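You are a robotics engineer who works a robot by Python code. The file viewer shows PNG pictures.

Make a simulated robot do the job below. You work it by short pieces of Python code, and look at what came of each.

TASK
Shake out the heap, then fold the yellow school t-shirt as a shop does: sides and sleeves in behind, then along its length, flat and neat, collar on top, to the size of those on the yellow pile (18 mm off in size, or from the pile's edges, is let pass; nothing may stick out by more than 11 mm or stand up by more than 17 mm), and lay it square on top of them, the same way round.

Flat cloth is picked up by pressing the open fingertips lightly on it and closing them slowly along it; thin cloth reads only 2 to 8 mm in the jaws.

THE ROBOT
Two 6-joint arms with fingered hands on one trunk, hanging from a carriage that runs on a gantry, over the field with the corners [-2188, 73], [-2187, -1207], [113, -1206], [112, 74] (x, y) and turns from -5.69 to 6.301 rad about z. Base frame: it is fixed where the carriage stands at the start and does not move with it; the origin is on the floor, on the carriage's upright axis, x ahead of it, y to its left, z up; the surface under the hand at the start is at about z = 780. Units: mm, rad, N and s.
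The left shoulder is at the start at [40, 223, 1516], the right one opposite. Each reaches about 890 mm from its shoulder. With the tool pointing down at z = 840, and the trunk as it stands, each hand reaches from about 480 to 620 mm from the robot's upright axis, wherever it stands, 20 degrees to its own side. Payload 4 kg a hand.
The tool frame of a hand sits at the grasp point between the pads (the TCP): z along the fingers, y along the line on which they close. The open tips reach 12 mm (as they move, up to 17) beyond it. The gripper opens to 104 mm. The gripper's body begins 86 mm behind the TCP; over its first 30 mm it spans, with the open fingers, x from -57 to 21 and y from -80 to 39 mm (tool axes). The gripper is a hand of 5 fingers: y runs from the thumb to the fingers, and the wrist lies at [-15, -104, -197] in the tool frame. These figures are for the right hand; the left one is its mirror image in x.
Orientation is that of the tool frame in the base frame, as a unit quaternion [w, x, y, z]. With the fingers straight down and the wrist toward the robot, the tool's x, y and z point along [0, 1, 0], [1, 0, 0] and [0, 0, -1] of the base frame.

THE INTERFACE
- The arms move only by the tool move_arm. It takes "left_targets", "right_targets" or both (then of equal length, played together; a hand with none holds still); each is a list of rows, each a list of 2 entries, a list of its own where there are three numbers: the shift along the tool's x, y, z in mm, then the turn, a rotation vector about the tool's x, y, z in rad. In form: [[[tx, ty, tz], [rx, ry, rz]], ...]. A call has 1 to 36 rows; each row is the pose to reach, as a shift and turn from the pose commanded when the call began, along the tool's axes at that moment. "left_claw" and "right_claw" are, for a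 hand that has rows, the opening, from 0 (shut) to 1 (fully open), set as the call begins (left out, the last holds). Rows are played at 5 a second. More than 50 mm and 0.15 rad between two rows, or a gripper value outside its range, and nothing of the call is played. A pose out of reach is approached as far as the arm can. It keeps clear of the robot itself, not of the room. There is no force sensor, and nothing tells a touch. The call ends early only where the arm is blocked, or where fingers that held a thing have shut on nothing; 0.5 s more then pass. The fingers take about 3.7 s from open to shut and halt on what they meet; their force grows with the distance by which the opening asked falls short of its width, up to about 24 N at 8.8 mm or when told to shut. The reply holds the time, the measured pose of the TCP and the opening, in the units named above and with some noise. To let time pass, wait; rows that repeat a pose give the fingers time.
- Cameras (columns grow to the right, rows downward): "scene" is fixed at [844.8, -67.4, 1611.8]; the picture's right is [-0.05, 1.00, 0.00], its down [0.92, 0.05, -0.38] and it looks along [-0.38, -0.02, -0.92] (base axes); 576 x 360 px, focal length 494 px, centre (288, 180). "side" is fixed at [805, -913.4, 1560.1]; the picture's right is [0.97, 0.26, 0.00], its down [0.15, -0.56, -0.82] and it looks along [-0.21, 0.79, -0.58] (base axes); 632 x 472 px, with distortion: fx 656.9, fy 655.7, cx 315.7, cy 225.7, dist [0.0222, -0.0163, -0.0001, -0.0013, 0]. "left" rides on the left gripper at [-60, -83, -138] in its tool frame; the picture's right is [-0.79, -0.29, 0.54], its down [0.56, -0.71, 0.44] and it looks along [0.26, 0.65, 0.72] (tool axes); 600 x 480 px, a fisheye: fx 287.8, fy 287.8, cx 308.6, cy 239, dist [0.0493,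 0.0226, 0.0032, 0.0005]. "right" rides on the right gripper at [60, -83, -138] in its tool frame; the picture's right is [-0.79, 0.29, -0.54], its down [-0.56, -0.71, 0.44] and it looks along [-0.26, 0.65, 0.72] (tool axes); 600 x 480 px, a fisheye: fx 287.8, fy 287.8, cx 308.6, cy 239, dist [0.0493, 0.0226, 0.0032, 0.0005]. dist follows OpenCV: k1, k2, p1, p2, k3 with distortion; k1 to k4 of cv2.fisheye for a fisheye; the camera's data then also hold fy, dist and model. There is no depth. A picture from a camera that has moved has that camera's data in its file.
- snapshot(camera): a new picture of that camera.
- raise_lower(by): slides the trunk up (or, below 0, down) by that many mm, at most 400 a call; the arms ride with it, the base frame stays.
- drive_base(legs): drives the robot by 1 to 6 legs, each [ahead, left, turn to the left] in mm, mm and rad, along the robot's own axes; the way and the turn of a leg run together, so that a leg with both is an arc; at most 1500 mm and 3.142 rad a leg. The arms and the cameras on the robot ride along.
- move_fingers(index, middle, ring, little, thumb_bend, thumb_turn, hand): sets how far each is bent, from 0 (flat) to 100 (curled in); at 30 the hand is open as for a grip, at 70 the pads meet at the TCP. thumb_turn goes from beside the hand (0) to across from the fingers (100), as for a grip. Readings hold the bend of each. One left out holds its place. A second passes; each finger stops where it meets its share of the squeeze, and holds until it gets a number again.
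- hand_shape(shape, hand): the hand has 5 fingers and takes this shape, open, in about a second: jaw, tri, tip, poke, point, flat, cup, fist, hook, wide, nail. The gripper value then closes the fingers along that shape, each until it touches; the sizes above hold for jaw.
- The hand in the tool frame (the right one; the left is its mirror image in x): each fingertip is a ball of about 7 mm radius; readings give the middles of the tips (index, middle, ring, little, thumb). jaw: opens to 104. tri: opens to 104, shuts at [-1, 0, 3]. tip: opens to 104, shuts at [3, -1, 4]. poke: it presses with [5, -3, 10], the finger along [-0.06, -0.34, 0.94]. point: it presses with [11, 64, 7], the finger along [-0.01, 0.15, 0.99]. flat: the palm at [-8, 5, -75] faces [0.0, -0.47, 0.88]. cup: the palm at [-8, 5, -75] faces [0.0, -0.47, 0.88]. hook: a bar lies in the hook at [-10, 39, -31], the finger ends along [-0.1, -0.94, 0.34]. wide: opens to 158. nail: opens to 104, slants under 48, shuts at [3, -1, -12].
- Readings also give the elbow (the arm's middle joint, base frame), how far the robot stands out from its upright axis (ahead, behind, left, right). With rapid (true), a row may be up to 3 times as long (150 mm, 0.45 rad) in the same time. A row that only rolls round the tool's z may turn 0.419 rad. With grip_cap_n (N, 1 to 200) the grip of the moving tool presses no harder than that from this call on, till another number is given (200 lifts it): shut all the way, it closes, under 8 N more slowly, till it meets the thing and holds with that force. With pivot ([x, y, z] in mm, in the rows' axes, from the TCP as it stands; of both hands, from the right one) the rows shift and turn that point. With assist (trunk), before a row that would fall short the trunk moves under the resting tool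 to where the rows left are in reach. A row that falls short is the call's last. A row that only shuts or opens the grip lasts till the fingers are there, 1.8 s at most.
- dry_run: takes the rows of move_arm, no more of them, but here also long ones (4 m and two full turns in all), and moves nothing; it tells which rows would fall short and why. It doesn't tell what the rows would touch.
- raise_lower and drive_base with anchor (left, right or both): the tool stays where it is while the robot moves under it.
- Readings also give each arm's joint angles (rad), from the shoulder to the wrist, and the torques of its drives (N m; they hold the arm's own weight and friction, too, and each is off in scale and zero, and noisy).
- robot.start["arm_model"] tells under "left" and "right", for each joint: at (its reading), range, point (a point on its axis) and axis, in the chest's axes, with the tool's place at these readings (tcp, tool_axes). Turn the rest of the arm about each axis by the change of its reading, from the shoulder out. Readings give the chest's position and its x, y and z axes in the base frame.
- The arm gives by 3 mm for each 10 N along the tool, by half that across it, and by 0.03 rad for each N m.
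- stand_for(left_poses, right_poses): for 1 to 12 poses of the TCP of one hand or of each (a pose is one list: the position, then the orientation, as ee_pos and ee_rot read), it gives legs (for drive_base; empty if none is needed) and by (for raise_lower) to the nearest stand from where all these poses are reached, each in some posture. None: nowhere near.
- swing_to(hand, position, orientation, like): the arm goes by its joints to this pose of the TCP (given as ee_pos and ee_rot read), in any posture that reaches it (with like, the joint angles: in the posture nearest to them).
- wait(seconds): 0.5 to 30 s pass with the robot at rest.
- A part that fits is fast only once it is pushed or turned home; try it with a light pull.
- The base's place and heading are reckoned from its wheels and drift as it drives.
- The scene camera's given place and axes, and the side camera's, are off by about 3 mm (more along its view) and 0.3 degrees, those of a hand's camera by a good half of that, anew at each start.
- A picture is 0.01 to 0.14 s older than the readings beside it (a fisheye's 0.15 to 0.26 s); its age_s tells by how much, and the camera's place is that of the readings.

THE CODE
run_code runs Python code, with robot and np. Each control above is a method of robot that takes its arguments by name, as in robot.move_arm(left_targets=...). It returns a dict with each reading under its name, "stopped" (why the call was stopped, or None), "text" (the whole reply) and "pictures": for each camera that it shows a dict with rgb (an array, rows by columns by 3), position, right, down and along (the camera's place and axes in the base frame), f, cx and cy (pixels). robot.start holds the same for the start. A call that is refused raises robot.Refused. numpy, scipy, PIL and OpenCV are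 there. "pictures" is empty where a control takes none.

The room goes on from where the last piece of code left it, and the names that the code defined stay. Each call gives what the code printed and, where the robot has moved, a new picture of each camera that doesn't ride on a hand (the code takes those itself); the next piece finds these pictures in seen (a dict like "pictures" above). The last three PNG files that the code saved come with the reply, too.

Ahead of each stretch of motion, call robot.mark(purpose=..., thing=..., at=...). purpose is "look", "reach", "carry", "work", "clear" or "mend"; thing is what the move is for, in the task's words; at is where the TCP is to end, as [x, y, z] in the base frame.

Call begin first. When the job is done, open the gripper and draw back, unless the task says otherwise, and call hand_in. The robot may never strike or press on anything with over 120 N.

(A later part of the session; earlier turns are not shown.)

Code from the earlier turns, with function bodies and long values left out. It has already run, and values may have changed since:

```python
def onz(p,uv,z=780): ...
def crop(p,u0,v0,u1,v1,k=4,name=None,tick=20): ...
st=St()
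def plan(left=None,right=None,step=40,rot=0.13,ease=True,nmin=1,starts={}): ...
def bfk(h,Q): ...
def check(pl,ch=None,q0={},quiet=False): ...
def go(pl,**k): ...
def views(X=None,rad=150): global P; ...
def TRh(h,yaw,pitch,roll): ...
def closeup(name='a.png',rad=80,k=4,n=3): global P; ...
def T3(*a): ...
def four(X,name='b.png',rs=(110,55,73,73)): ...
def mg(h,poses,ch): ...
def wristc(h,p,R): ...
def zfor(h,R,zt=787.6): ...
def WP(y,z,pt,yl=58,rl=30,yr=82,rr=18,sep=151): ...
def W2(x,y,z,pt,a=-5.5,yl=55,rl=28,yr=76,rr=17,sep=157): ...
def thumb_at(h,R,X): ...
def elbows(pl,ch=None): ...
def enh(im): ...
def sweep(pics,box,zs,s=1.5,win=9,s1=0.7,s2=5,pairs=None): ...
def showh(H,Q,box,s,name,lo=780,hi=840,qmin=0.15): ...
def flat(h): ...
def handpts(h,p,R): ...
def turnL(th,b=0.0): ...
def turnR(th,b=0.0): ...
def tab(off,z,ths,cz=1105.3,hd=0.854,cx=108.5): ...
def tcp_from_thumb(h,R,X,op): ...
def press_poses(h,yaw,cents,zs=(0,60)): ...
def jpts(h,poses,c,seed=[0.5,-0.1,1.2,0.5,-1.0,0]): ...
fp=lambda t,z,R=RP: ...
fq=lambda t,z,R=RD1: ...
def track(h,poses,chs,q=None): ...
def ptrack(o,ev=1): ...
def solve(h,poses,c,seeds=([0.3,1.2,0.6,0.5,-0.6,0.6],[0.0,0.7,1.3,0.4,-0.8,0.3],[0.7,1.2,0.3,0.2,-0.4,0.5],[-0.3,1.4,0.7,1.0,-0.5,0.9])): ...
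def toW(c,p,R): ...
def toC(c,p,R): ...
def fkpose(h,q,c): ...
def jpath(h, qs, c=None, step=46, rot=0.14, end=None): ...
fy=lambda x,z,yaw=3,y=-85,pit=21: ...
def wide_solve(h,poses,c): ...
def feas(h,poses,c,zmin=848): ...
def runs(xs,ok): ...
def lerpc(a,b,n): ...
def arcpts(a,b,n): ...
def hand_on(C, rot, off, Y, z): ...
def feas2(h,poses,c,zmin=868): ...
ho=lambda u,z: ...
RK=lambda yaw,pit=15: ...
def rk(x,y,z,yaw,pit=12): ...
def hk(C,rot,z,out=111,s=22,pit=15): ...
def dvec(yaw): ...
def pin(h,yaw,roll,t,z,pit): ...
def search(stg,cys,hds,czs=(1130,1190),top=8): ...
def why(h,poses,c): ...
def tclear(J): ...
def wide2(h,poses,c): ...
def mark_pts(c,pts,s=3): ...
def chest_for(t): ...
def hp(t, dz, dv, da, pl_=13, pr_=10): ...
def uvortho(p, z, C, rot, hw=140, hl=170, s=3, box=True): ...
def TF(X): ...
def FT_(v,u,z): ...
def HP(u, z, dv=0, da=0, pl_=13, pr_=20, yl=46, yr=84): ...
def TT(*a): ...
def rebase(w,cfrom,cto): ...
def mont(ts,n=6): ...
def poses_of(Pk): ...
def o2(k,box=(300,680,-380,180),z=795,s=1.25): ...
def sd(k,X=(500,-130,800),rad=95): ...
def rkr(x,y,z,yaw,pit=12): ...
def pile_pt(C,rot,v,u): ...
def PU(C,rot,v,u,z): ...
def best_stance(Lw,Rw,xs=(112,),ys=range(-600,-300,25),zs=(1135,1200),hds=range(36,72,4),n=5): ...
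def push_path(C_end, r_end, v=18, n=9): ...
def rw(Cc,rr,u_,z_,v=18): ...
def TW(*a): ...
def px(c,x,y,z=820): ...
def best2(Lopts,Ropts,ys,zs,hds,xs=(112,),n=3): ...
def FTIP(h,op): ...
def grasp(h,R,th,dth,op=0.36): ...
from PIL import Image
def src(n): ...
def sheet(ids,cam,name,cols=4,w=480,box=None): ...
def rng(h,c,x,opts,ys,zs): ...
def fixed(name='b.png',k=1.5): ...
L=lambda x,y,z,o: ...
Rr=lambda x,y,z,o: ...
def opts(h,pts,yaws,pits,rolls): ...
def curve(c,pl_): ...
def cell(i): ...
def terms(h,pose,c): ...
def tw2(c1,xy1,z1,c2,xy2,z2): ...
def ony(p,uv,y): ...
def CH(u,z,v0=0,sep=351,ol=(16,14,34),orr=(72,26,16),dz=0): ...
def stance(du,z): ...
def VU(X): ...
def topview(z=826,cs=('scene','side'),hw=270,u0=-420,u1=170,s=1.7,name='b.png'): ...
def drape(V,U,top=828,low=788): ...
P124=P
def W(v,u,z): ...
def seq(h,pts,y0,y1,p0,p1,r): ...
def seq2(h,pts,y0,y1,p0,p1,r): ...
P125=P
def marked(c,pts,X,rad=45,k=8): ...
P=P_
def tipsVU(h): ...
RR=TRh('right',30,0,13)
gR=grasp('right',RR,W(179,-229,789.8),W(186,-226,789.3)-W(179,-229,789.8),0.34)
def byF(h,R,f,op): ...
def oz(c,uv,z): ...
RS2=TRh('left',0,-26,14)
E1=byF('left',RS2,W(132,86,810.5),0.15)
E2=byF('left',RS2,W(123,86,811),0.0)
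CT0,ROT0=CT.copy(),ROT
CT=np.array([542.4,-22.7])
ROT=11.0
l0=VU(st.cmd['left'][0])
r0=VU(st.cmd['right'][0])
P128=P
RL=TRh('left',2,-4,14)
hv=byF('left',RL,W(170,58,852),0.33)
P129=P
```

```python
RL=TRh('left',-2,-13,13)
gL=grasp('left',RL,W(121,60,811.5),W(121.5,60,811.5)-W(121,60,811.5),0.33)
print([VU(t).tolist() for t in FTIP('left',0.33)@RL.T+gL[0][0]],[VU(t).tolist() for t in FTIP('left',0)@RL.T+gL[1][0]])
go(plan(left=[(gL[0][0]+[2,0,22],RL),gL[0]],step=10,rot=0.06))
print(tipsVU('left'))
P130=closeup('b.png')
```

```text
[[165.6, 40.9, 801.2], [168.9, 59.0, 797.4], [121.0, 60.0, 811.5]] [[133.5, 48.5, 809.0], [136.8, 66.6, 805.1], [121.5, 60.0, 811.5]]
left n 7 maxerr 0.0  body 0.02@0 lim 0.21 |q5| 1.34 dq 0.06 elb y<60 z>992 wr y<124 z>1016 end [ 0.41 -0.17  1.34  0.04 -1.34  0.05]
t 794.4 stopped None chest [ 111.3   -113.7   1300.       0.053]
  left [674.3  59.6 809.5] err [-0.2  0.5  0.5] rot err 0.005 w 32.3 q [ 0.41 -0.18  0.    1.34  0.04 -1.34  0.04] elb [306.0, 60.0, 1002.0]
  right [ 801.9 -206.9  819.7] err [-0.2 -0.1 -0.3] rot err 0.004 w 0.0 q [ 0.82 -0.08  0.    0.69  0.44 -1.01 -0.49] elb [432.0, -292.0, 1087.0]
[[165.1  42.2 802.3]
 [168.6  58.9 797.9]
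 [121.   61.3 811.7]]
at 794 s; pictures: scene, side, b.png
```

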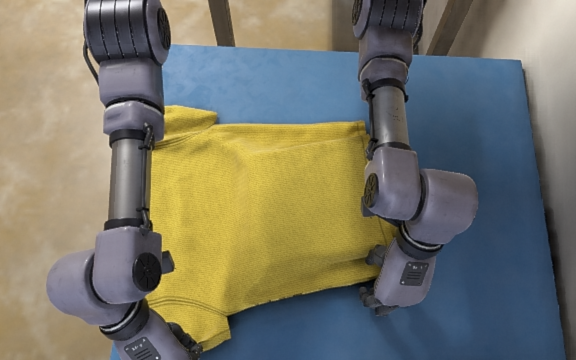

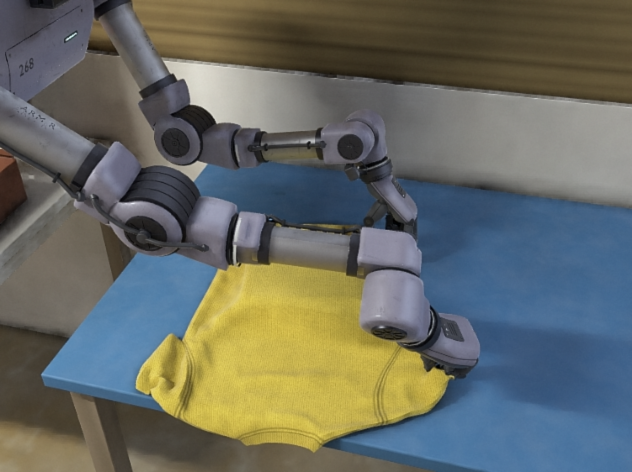

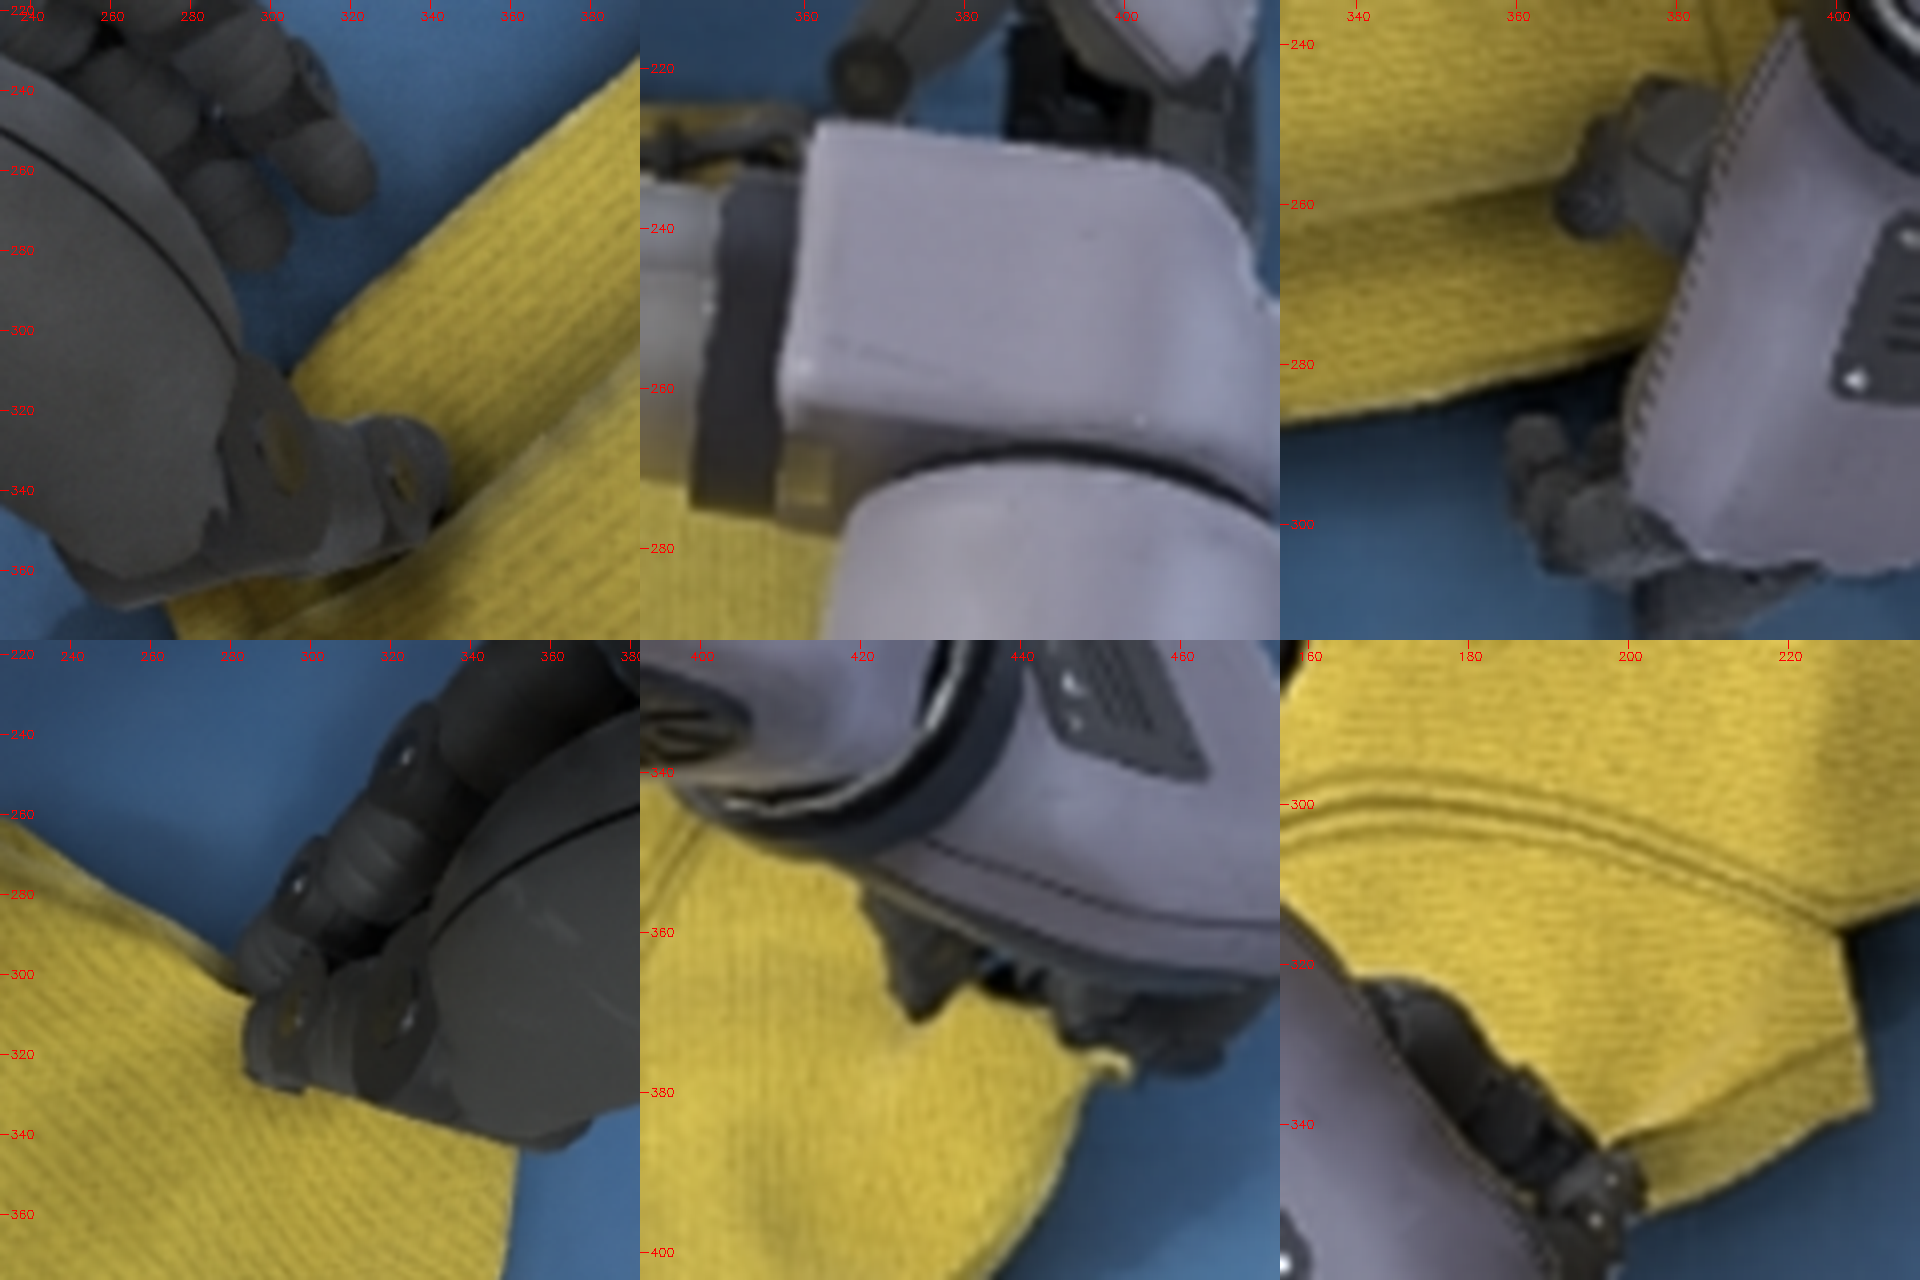

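```python
go(plan(left=[(gL[0][0]+[0,0,-3],RL)],nmin=1,ease=False)); print(tipsVU('left'))
go(plan(left=[(gL[1][0]+[0,0,-2.5],RL)],nmin=8,ease=False),lc=0.0); print(tipsVU('left'),st.r['left_fingertips'])
l0=VU(st.cmd['left'][0]); print(l0)
robot.mark(purpose='work',thing='fold the far side and sleeve of the yellow school t-shirt in',at=W(l0[0]+8,l0[1],838).round().tolist())
go(plan(left=[(W(l0[0]+8,l0[1]+1,838),TRh('left',-3,-10,14))],step=8))
P131=closeup('b.png'); print(st.r['left_fingertips'])
```

```text
left n 1 maxerr 0.0  body 0.06@0 lim 0.23 |q5| 1.33 dq 0.01 elb y<60 z>1002 wr y<120 z>1013 end [ 0.41 -0.17  1.33  0.04 -1.33  0.05]
t 795.1 stopped None chest [ 111.5   -113.7   1300.1      0.053]
  left [674.7  59.6 807.4] err [0.2 0.5 1.4] rot err 0.004 w 34.6 q [ 0.42 -0.18  0.    1.33  0.04 -1.33  0.04] elb [307.0, 60.0, 1002.0]
  right [ 802.1 -206.9  819.7] err [-0.  -0.1 -0.3] rot err 0.004 w 0.0 q [ 0.82 -0.08  0.    0.69  0.44 -1.01 -0.49] elb [432.0, -292.0, 1087.0]
[[165.5  42.1 800.1]
 [168.9  58.8 795.7]
 [120.   61.  810.4]]
left n 8 maxerr 0.0  body 0.04@7 lim 0.22 |q5| 1.33 dq 0.01 elb y<60 z>995 wr y<121 z>1014 end [ 0.36 -0.18  1.42  0.04 -1.37  0.04]
t 797.2 stopped None chest [ 111.7   -113.6   1300.       0.053]
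  left [659.1  60.8 811.5] err [0.9 1.  1.1] rot err 0.008 w 0.0 q [ 0.36 -0.18  0.    1.42  0.03 -1.37  0.04] elb [292.0, 57.0, 995.0]
  right [ 802.4 -206.7  819.9] err [ 0.3  0.1 -0.1] rot err 0.004 w 0.0 q [ 0.82 -0.08  0.    0.69  0.44 -1.01 -0.49] elb [432.0, -292.0, 1087.0]
[[130.6  53.1 808.1]
 [134.6  68.3 804.6]
 [119.7  61.6 811.4]] [[-5.5, 2.4, 4.3], [10.4, 3.5, 4.1], [26.3, -6.4, -60.1], [41.9, -9.9, -65.4], [0.0, -10.7, 2.6]]
[129.5  58.9 810.4]
left n 5 maxerr 0.0  body 0.04@0 lim 0.22 |q5| 1.37 dq 0.02 elb y<60 z>994 wr y<128 z>1021 end [ 0.37 -0.17  1.5   0.07 -1.4   0.02]
t 798.6 stopped None chest [ 111.4   -113.7   1300.       0.053]
  left [666.   63.  838.5] err [0.1 0.7 0.5] rot err 0.005 w 0.0 q [ 0.37 -0.17  0.    1.49  0.07 -1.4   0.03] elb [293.0, 60.0, 995.0]
  right [ 802.  -206.9  819.8] err [-0.1 -0.1 -0.2] rot err 0.004 w 0.0 q [ 0.82 -0.08  0.    0.69  0.44 -1.01 -0.49] elb [432.0, -292.0, 1087.0]
[[-6.5, 4.3, 4.5], [10.4, 3.5, 4.1], [26.7, -4.1, -65.3], [43.6, -6.5, -70.9], [0.0, -10.7, 2.6]]
at 799 s; pictures: scene, side, b.png
```

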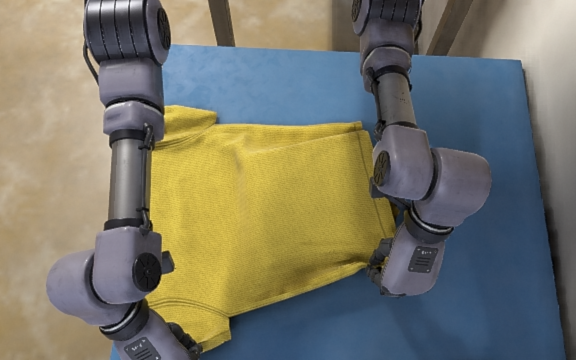

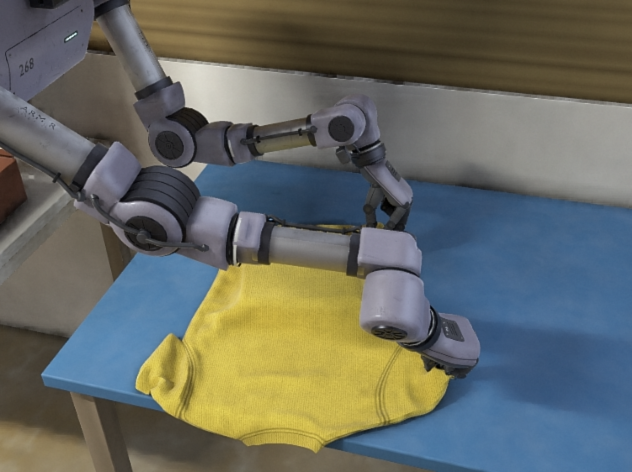

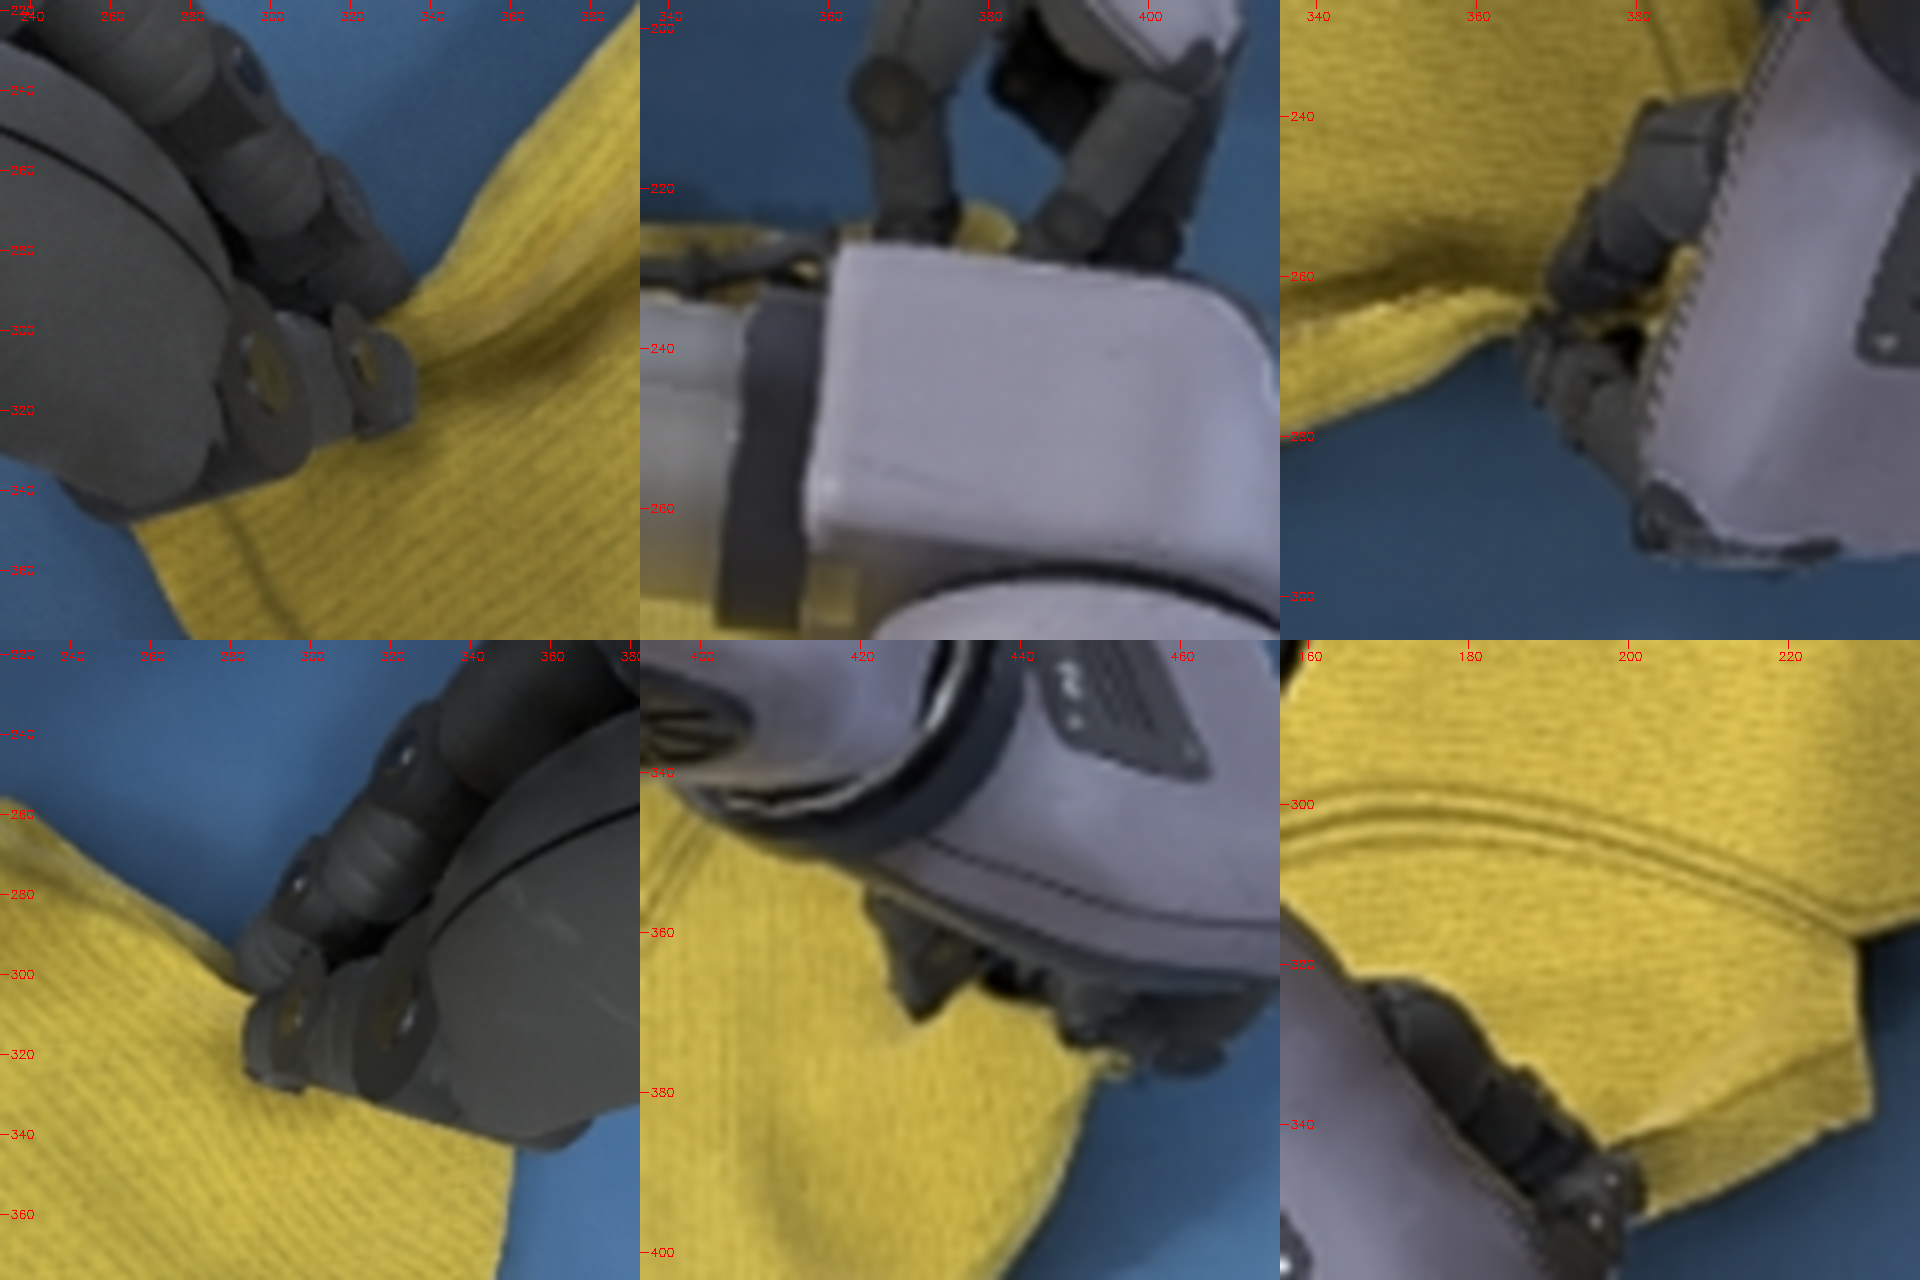

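```python
views(); P131=P; topview(drape,cs=('scene','side'))
Image.fromarray(np.hstack([crop(P128['scene'],220,100,430,310,4),crop(P['scene'],220,100,430,310,4)])).save('c.png')
print(VU(st.cmd['left'][0]),VU(st.cmd['right'][0]))
```

```text
[137.5  59.9 838. ] [ 219.8 -230.3  820. ]
at 799 s; pictures: a.png, b.png, c.png
```

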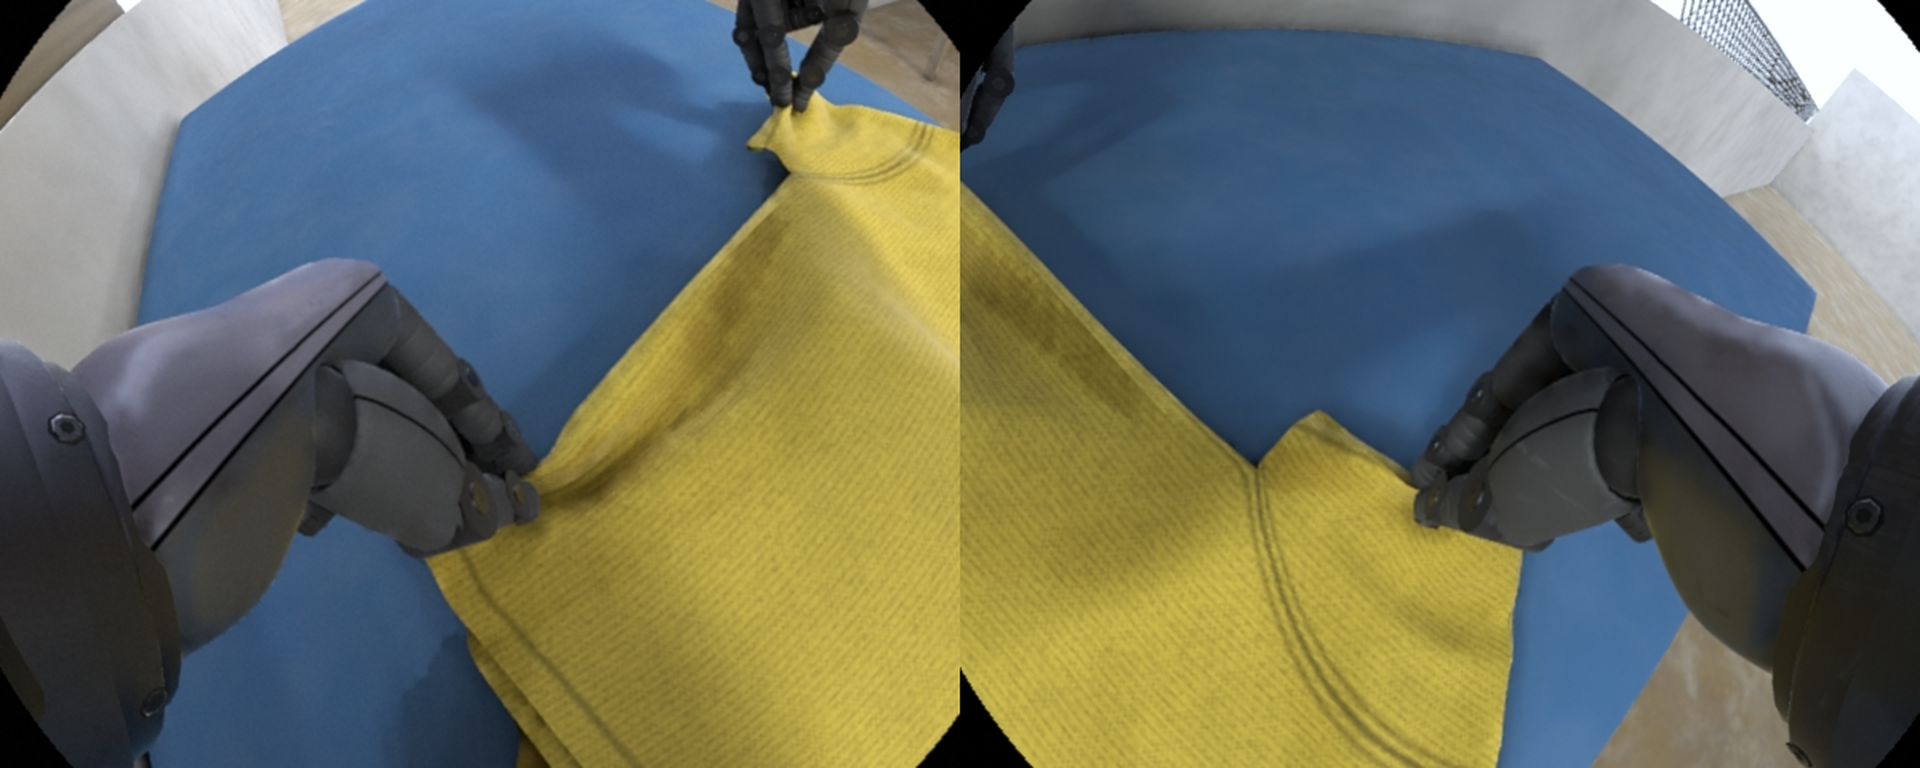

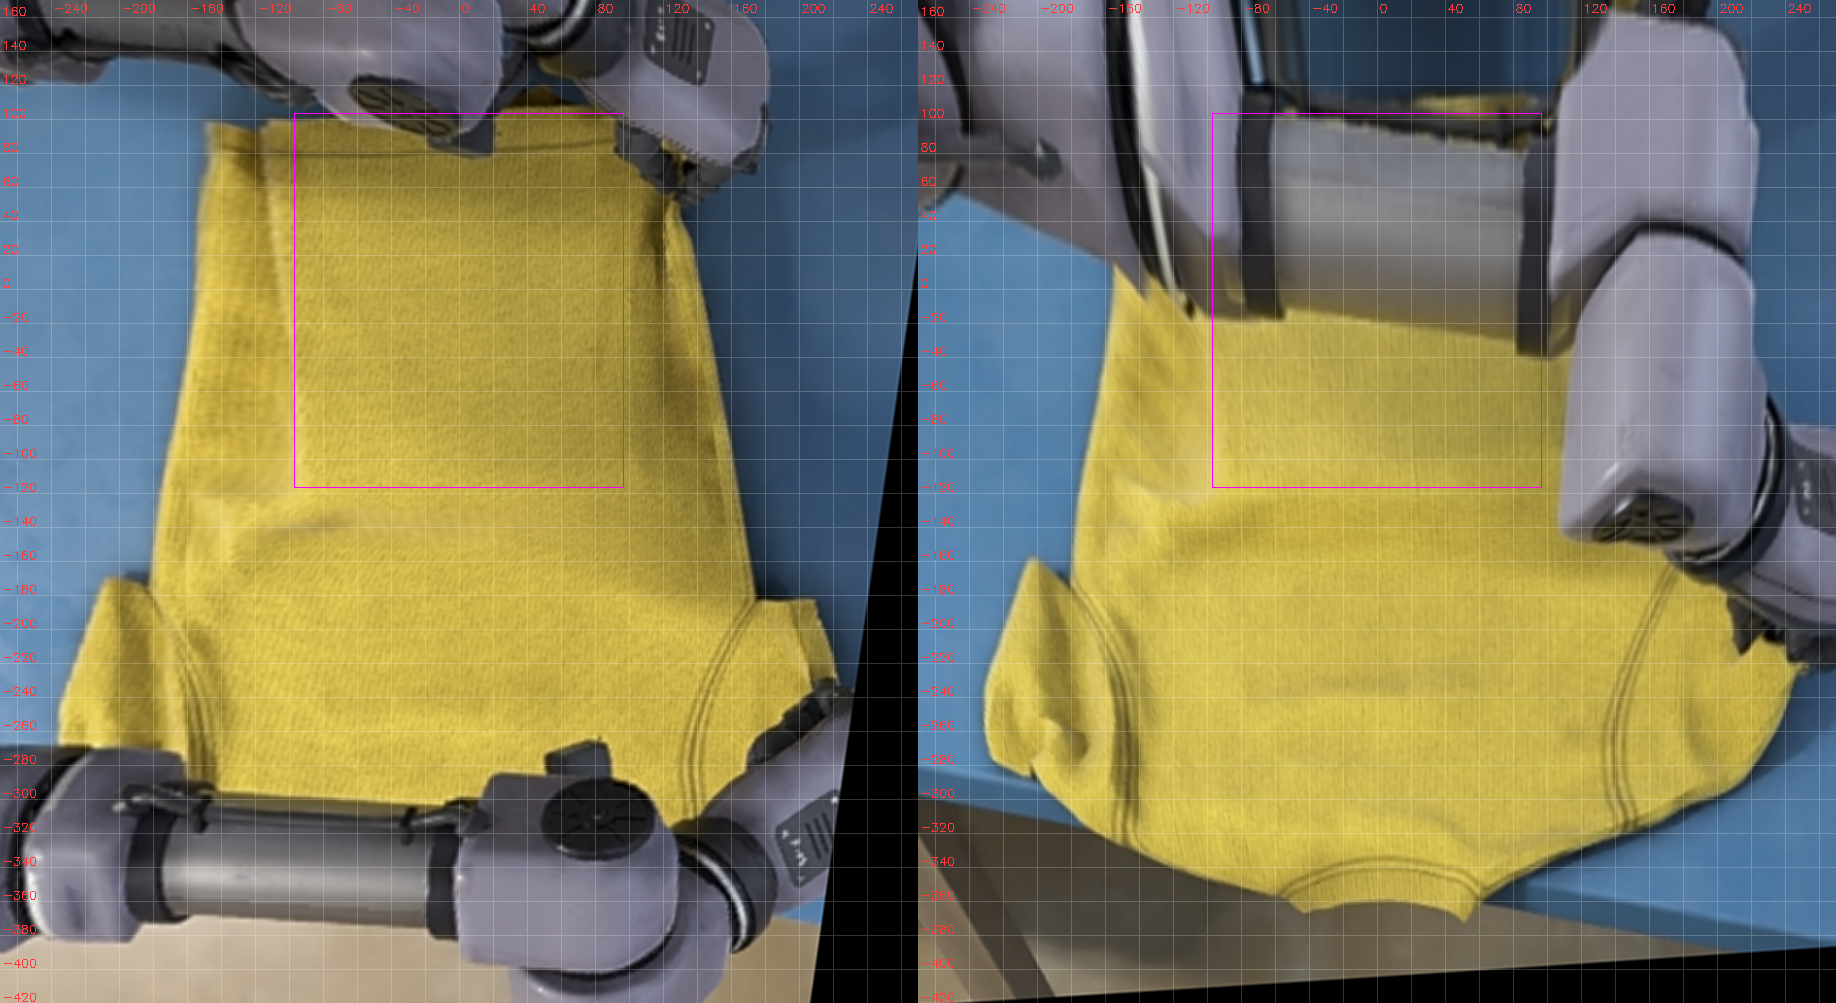

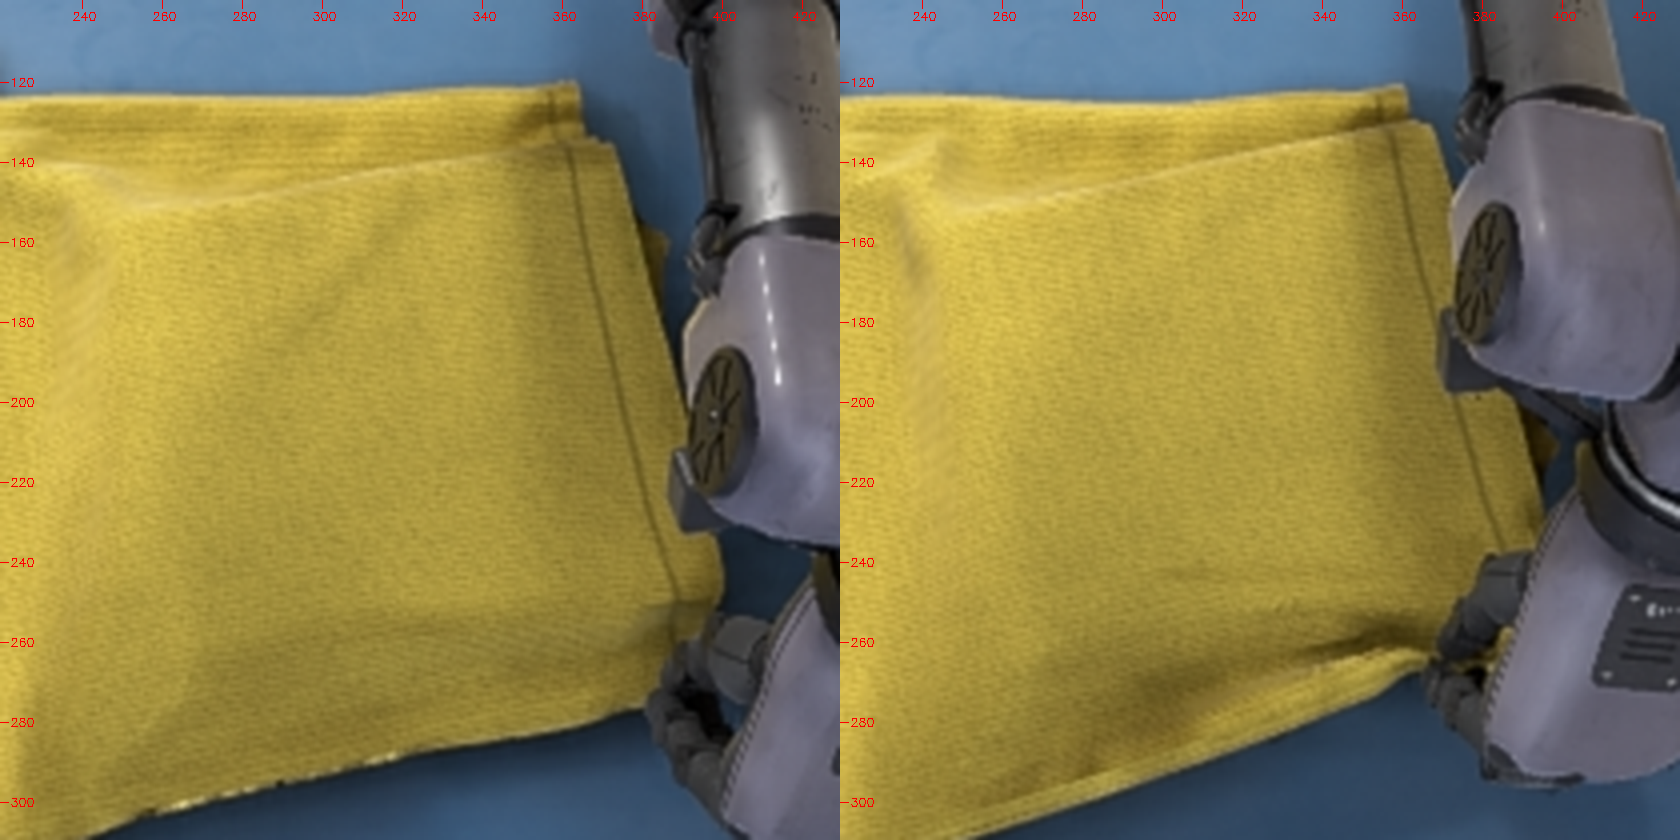

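```python
def ozp(Pk,c,uv,z): return VU(onz(Pk[c],np.array(uv,float),z))
print('near ridge now',[ozp(P,'scene',q,828).tolist() for q in [(252,153),(300,142.5),(357,130.5)]])
print('near ridge P128',[ozp(P128,'scene',q,828).tolist() for q in [(252,152.5),(300,144),(361,135)]])
print('far peak now',ozp(P,'scene',(398.5,213),815),'P129',ozp(P129,'scene',(400,219),815))
# same features when the pile was last seen bare, in the old frame
C1,R1=CT.copy(),ROT; CT,ROT=CT0,ROT0
print('old frame: near ridge',[ozp(P124,'scene',q,828).tolist() for q in [(262,149),(320,146),(368,145)]],'peaks',ozp(P124,'scene',(393,169),815),ozp(P124,'scene',(405,229),815))
CT,ROT=C1,R1
Image.fromarray(np.hstack([crop(P124['scene'],220,100,430,310,4),crop(P['scene'],340,170,430,270,8)[:800].repeat(1,0)[np.minimum(np.arange(840),799)]])).save('c.png')
```

```text
near ridge now [[-92.2, -111.0, 828.0], [-100.6, -24.5, 828.0], [-109.9, 80.0, 828.0]]
near ridge P128 [[-93.1, -110.9, 828.0], [-97.7, -25.0, 828.0], [-100.0, 85.3, 828.0]]
far peak now [ 48.7 122.1 815. ] P129 [ 59.5 122.2 815. ]
old frame: near ridge [[-103.1, -104.5, 828.0], [-101.6, -2.1, 828.0], [-97.4, 82.7, 828.0]] peaks [-53.8 123.1 815. ] [ 56.5 126.4 815. ]
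at 799 s; pictures: c.png
```

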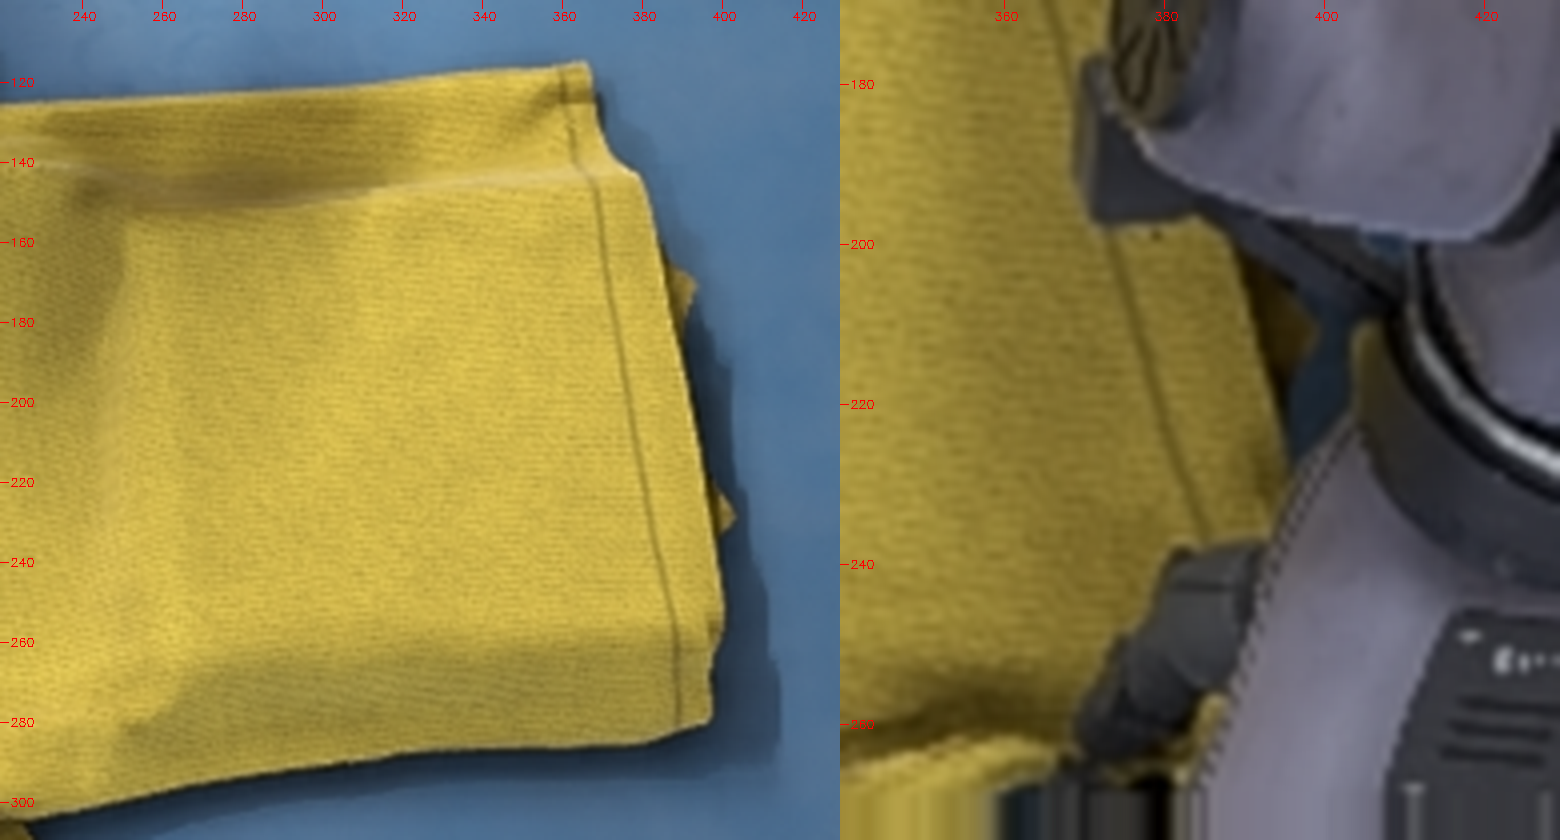

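```python
wl=[(W(138,61,843),TRh('left',-4,-8,16)),(W(122,60,864),TRh('left',-6,0,17)),(W(93,58,876),TRh('left',-8,8,19)),(W(66,56,870),TRh('left',-10,16,20)),(W(50,55,853),TRh('left',-11,22,20))]
wr=[(W(229,-230,826),TRh('right',29,2,13)),(W(185,-230,872),TRh('right',24,8,15)),(W(105,-231,893),TRh('right',19,14,17)),(W(30,-232,868),TRh('right',14,21,18)),(W(-12,-232,826),TRh('right',11,26,18))]
pl=plan(left=wl,right=wr,step=17,rot=0.07); ok=check(pl)
robot.mark(purpose='work',thing='fold the far side and sleeve of the yellow school t-shirt in',at=wr[-1][0].round().tolist())
if ok: go(pl)
views(); P132=P; topview(drape)
```

```text
left n 19 maxerr 0.0  body 0.04@4 lim 0.24 |q5| 0.98 dq 0.06 elb y<75 z>957 wr y<152 z>981 end [-0.13 -0.1   2.    0.54 -0.98 -0.35]
right n 19 maxerr 0.0  body 0.12@9 lim 0.32 |q5| 0.73 dq 0.20 elb y<-292 z>955 wr y<-309 z>945 end [-0.26 -0.05  2.    0.56 -0.73 -0.36]
left n 19 maxerr 0.0  body 0.04@4 lim 0.24 |q5| 0.98 dq 0.06 elb y<75 z>957 wr y<152 z>981 end [-0.13 -0.1   2.    0.54 -0.98 -0.35]
right n 19 maxerr 0.0  body 0.12@9 lim 0.32 |q5| 0.73 dq 0.20 elb y<-292 z>955 wr y<-309 z>945 end [-0.26 -0.05  2.    0.56 -0.73 -0.36]
t 803.0 stopped None chest [ 111.4   -113.9   1300.       0.053]
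  left [580.6  40.8 853.1] err [-0.4 -0.   0.1] rot err 0.005 w 0.0 q [-0.13 -0.1   0.    2.    0.54 -0.98 -0.35] elb [126.0, 75.0, 957.0]
  right [ 574.  -252.6  826.1] err [-0.9  0.1  0.1] rot err 0.003 w 0.0 q [-0.27 -0.05  0.    2.    0.56 -0.74 -0.36] elb [101.0, -319.0, 961.0]
at 803 s; pictures: scene, side, a.png, b.png
```

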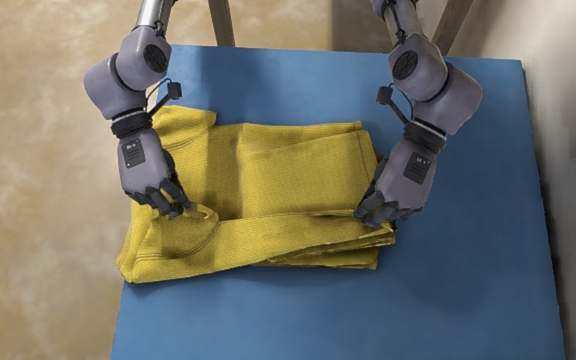

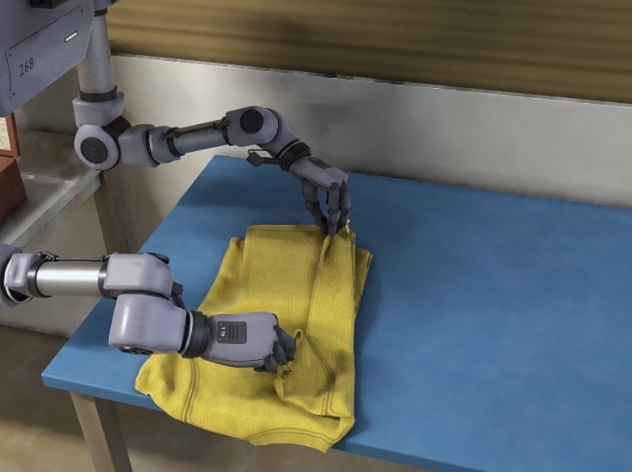

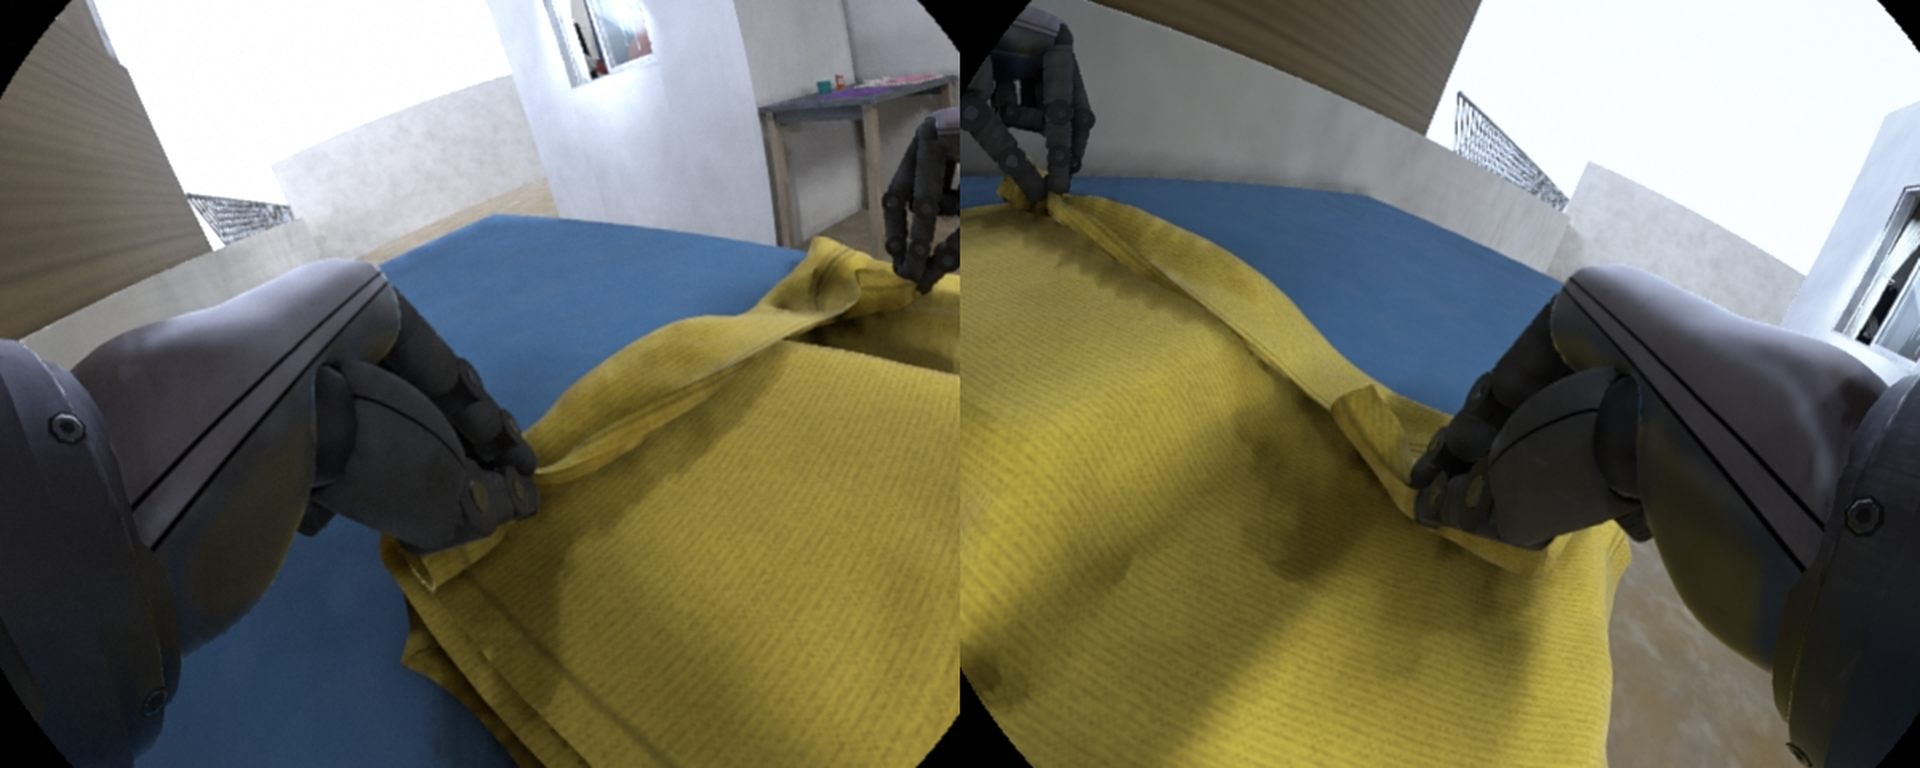

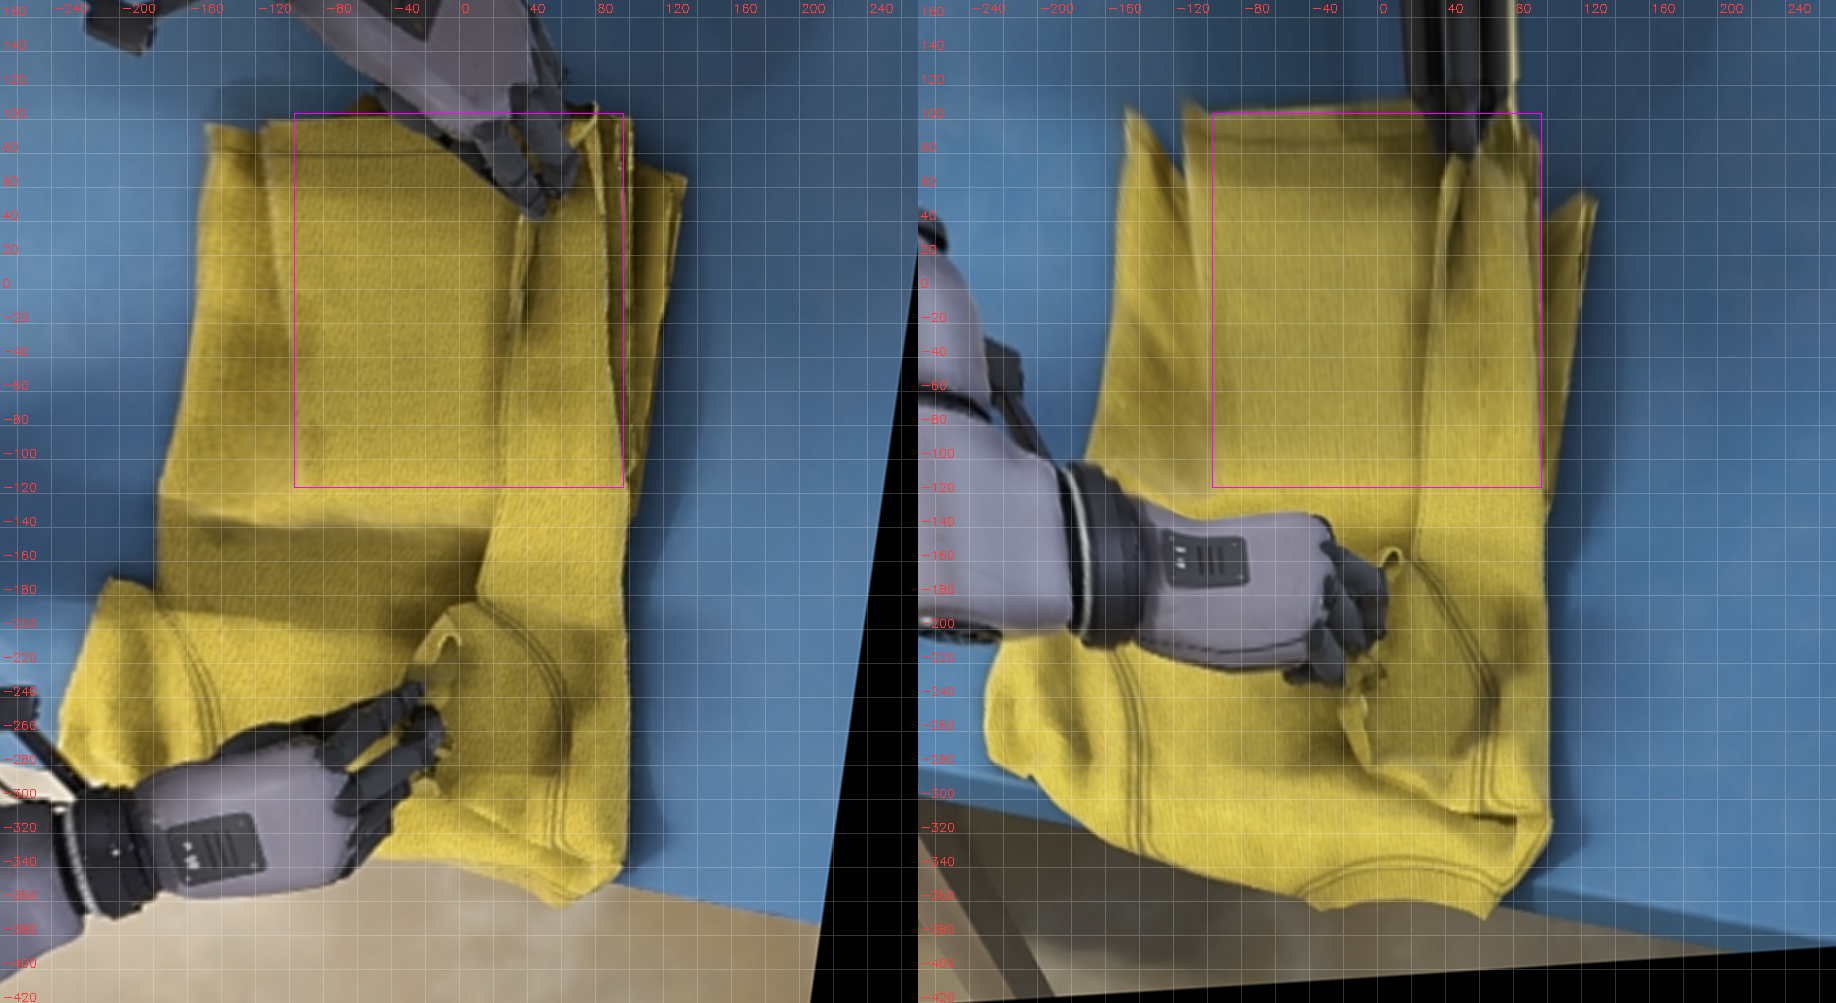

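```python
crop(P['scene'],110,190,410,300,6,'a.png'); crop(P['side'],270,205,390,460,5,'b.png')
for nm,a in [('T far corner',(('scene',395,244),('side',355,238))),('B far corner',(('scene',375,269),('side',372,252))),('shoulder corner',(('scene',127,280),('side',354,421))),('collar far',(('scene',116,262),('side',322,452))),('sh point',(('scene',137,257),('side',327,415))),('armpit',(('scene',219,221),('side',308,331)))]:
    X,e=T3(*a); print(nm,VU(X),np.round(e,1))
```

```text
T far corner [ 96.8 107.8 801.5] [0.6 0.6]
B far corner [131.5  66.5 799.8] [2.5 2.5]
shoulder corner [ 100.  -336.5  815. ] [2.1 2.1]
collar far [  58.  -364.5  780.6] [1.7 1.7]
sh point [  62.  -321.8  806.4] [2.1 2.1]
armpit [  25.5 -179.6  828.3] [1.1 1.1]
at 803 s; pictures: a.png, b.png
```

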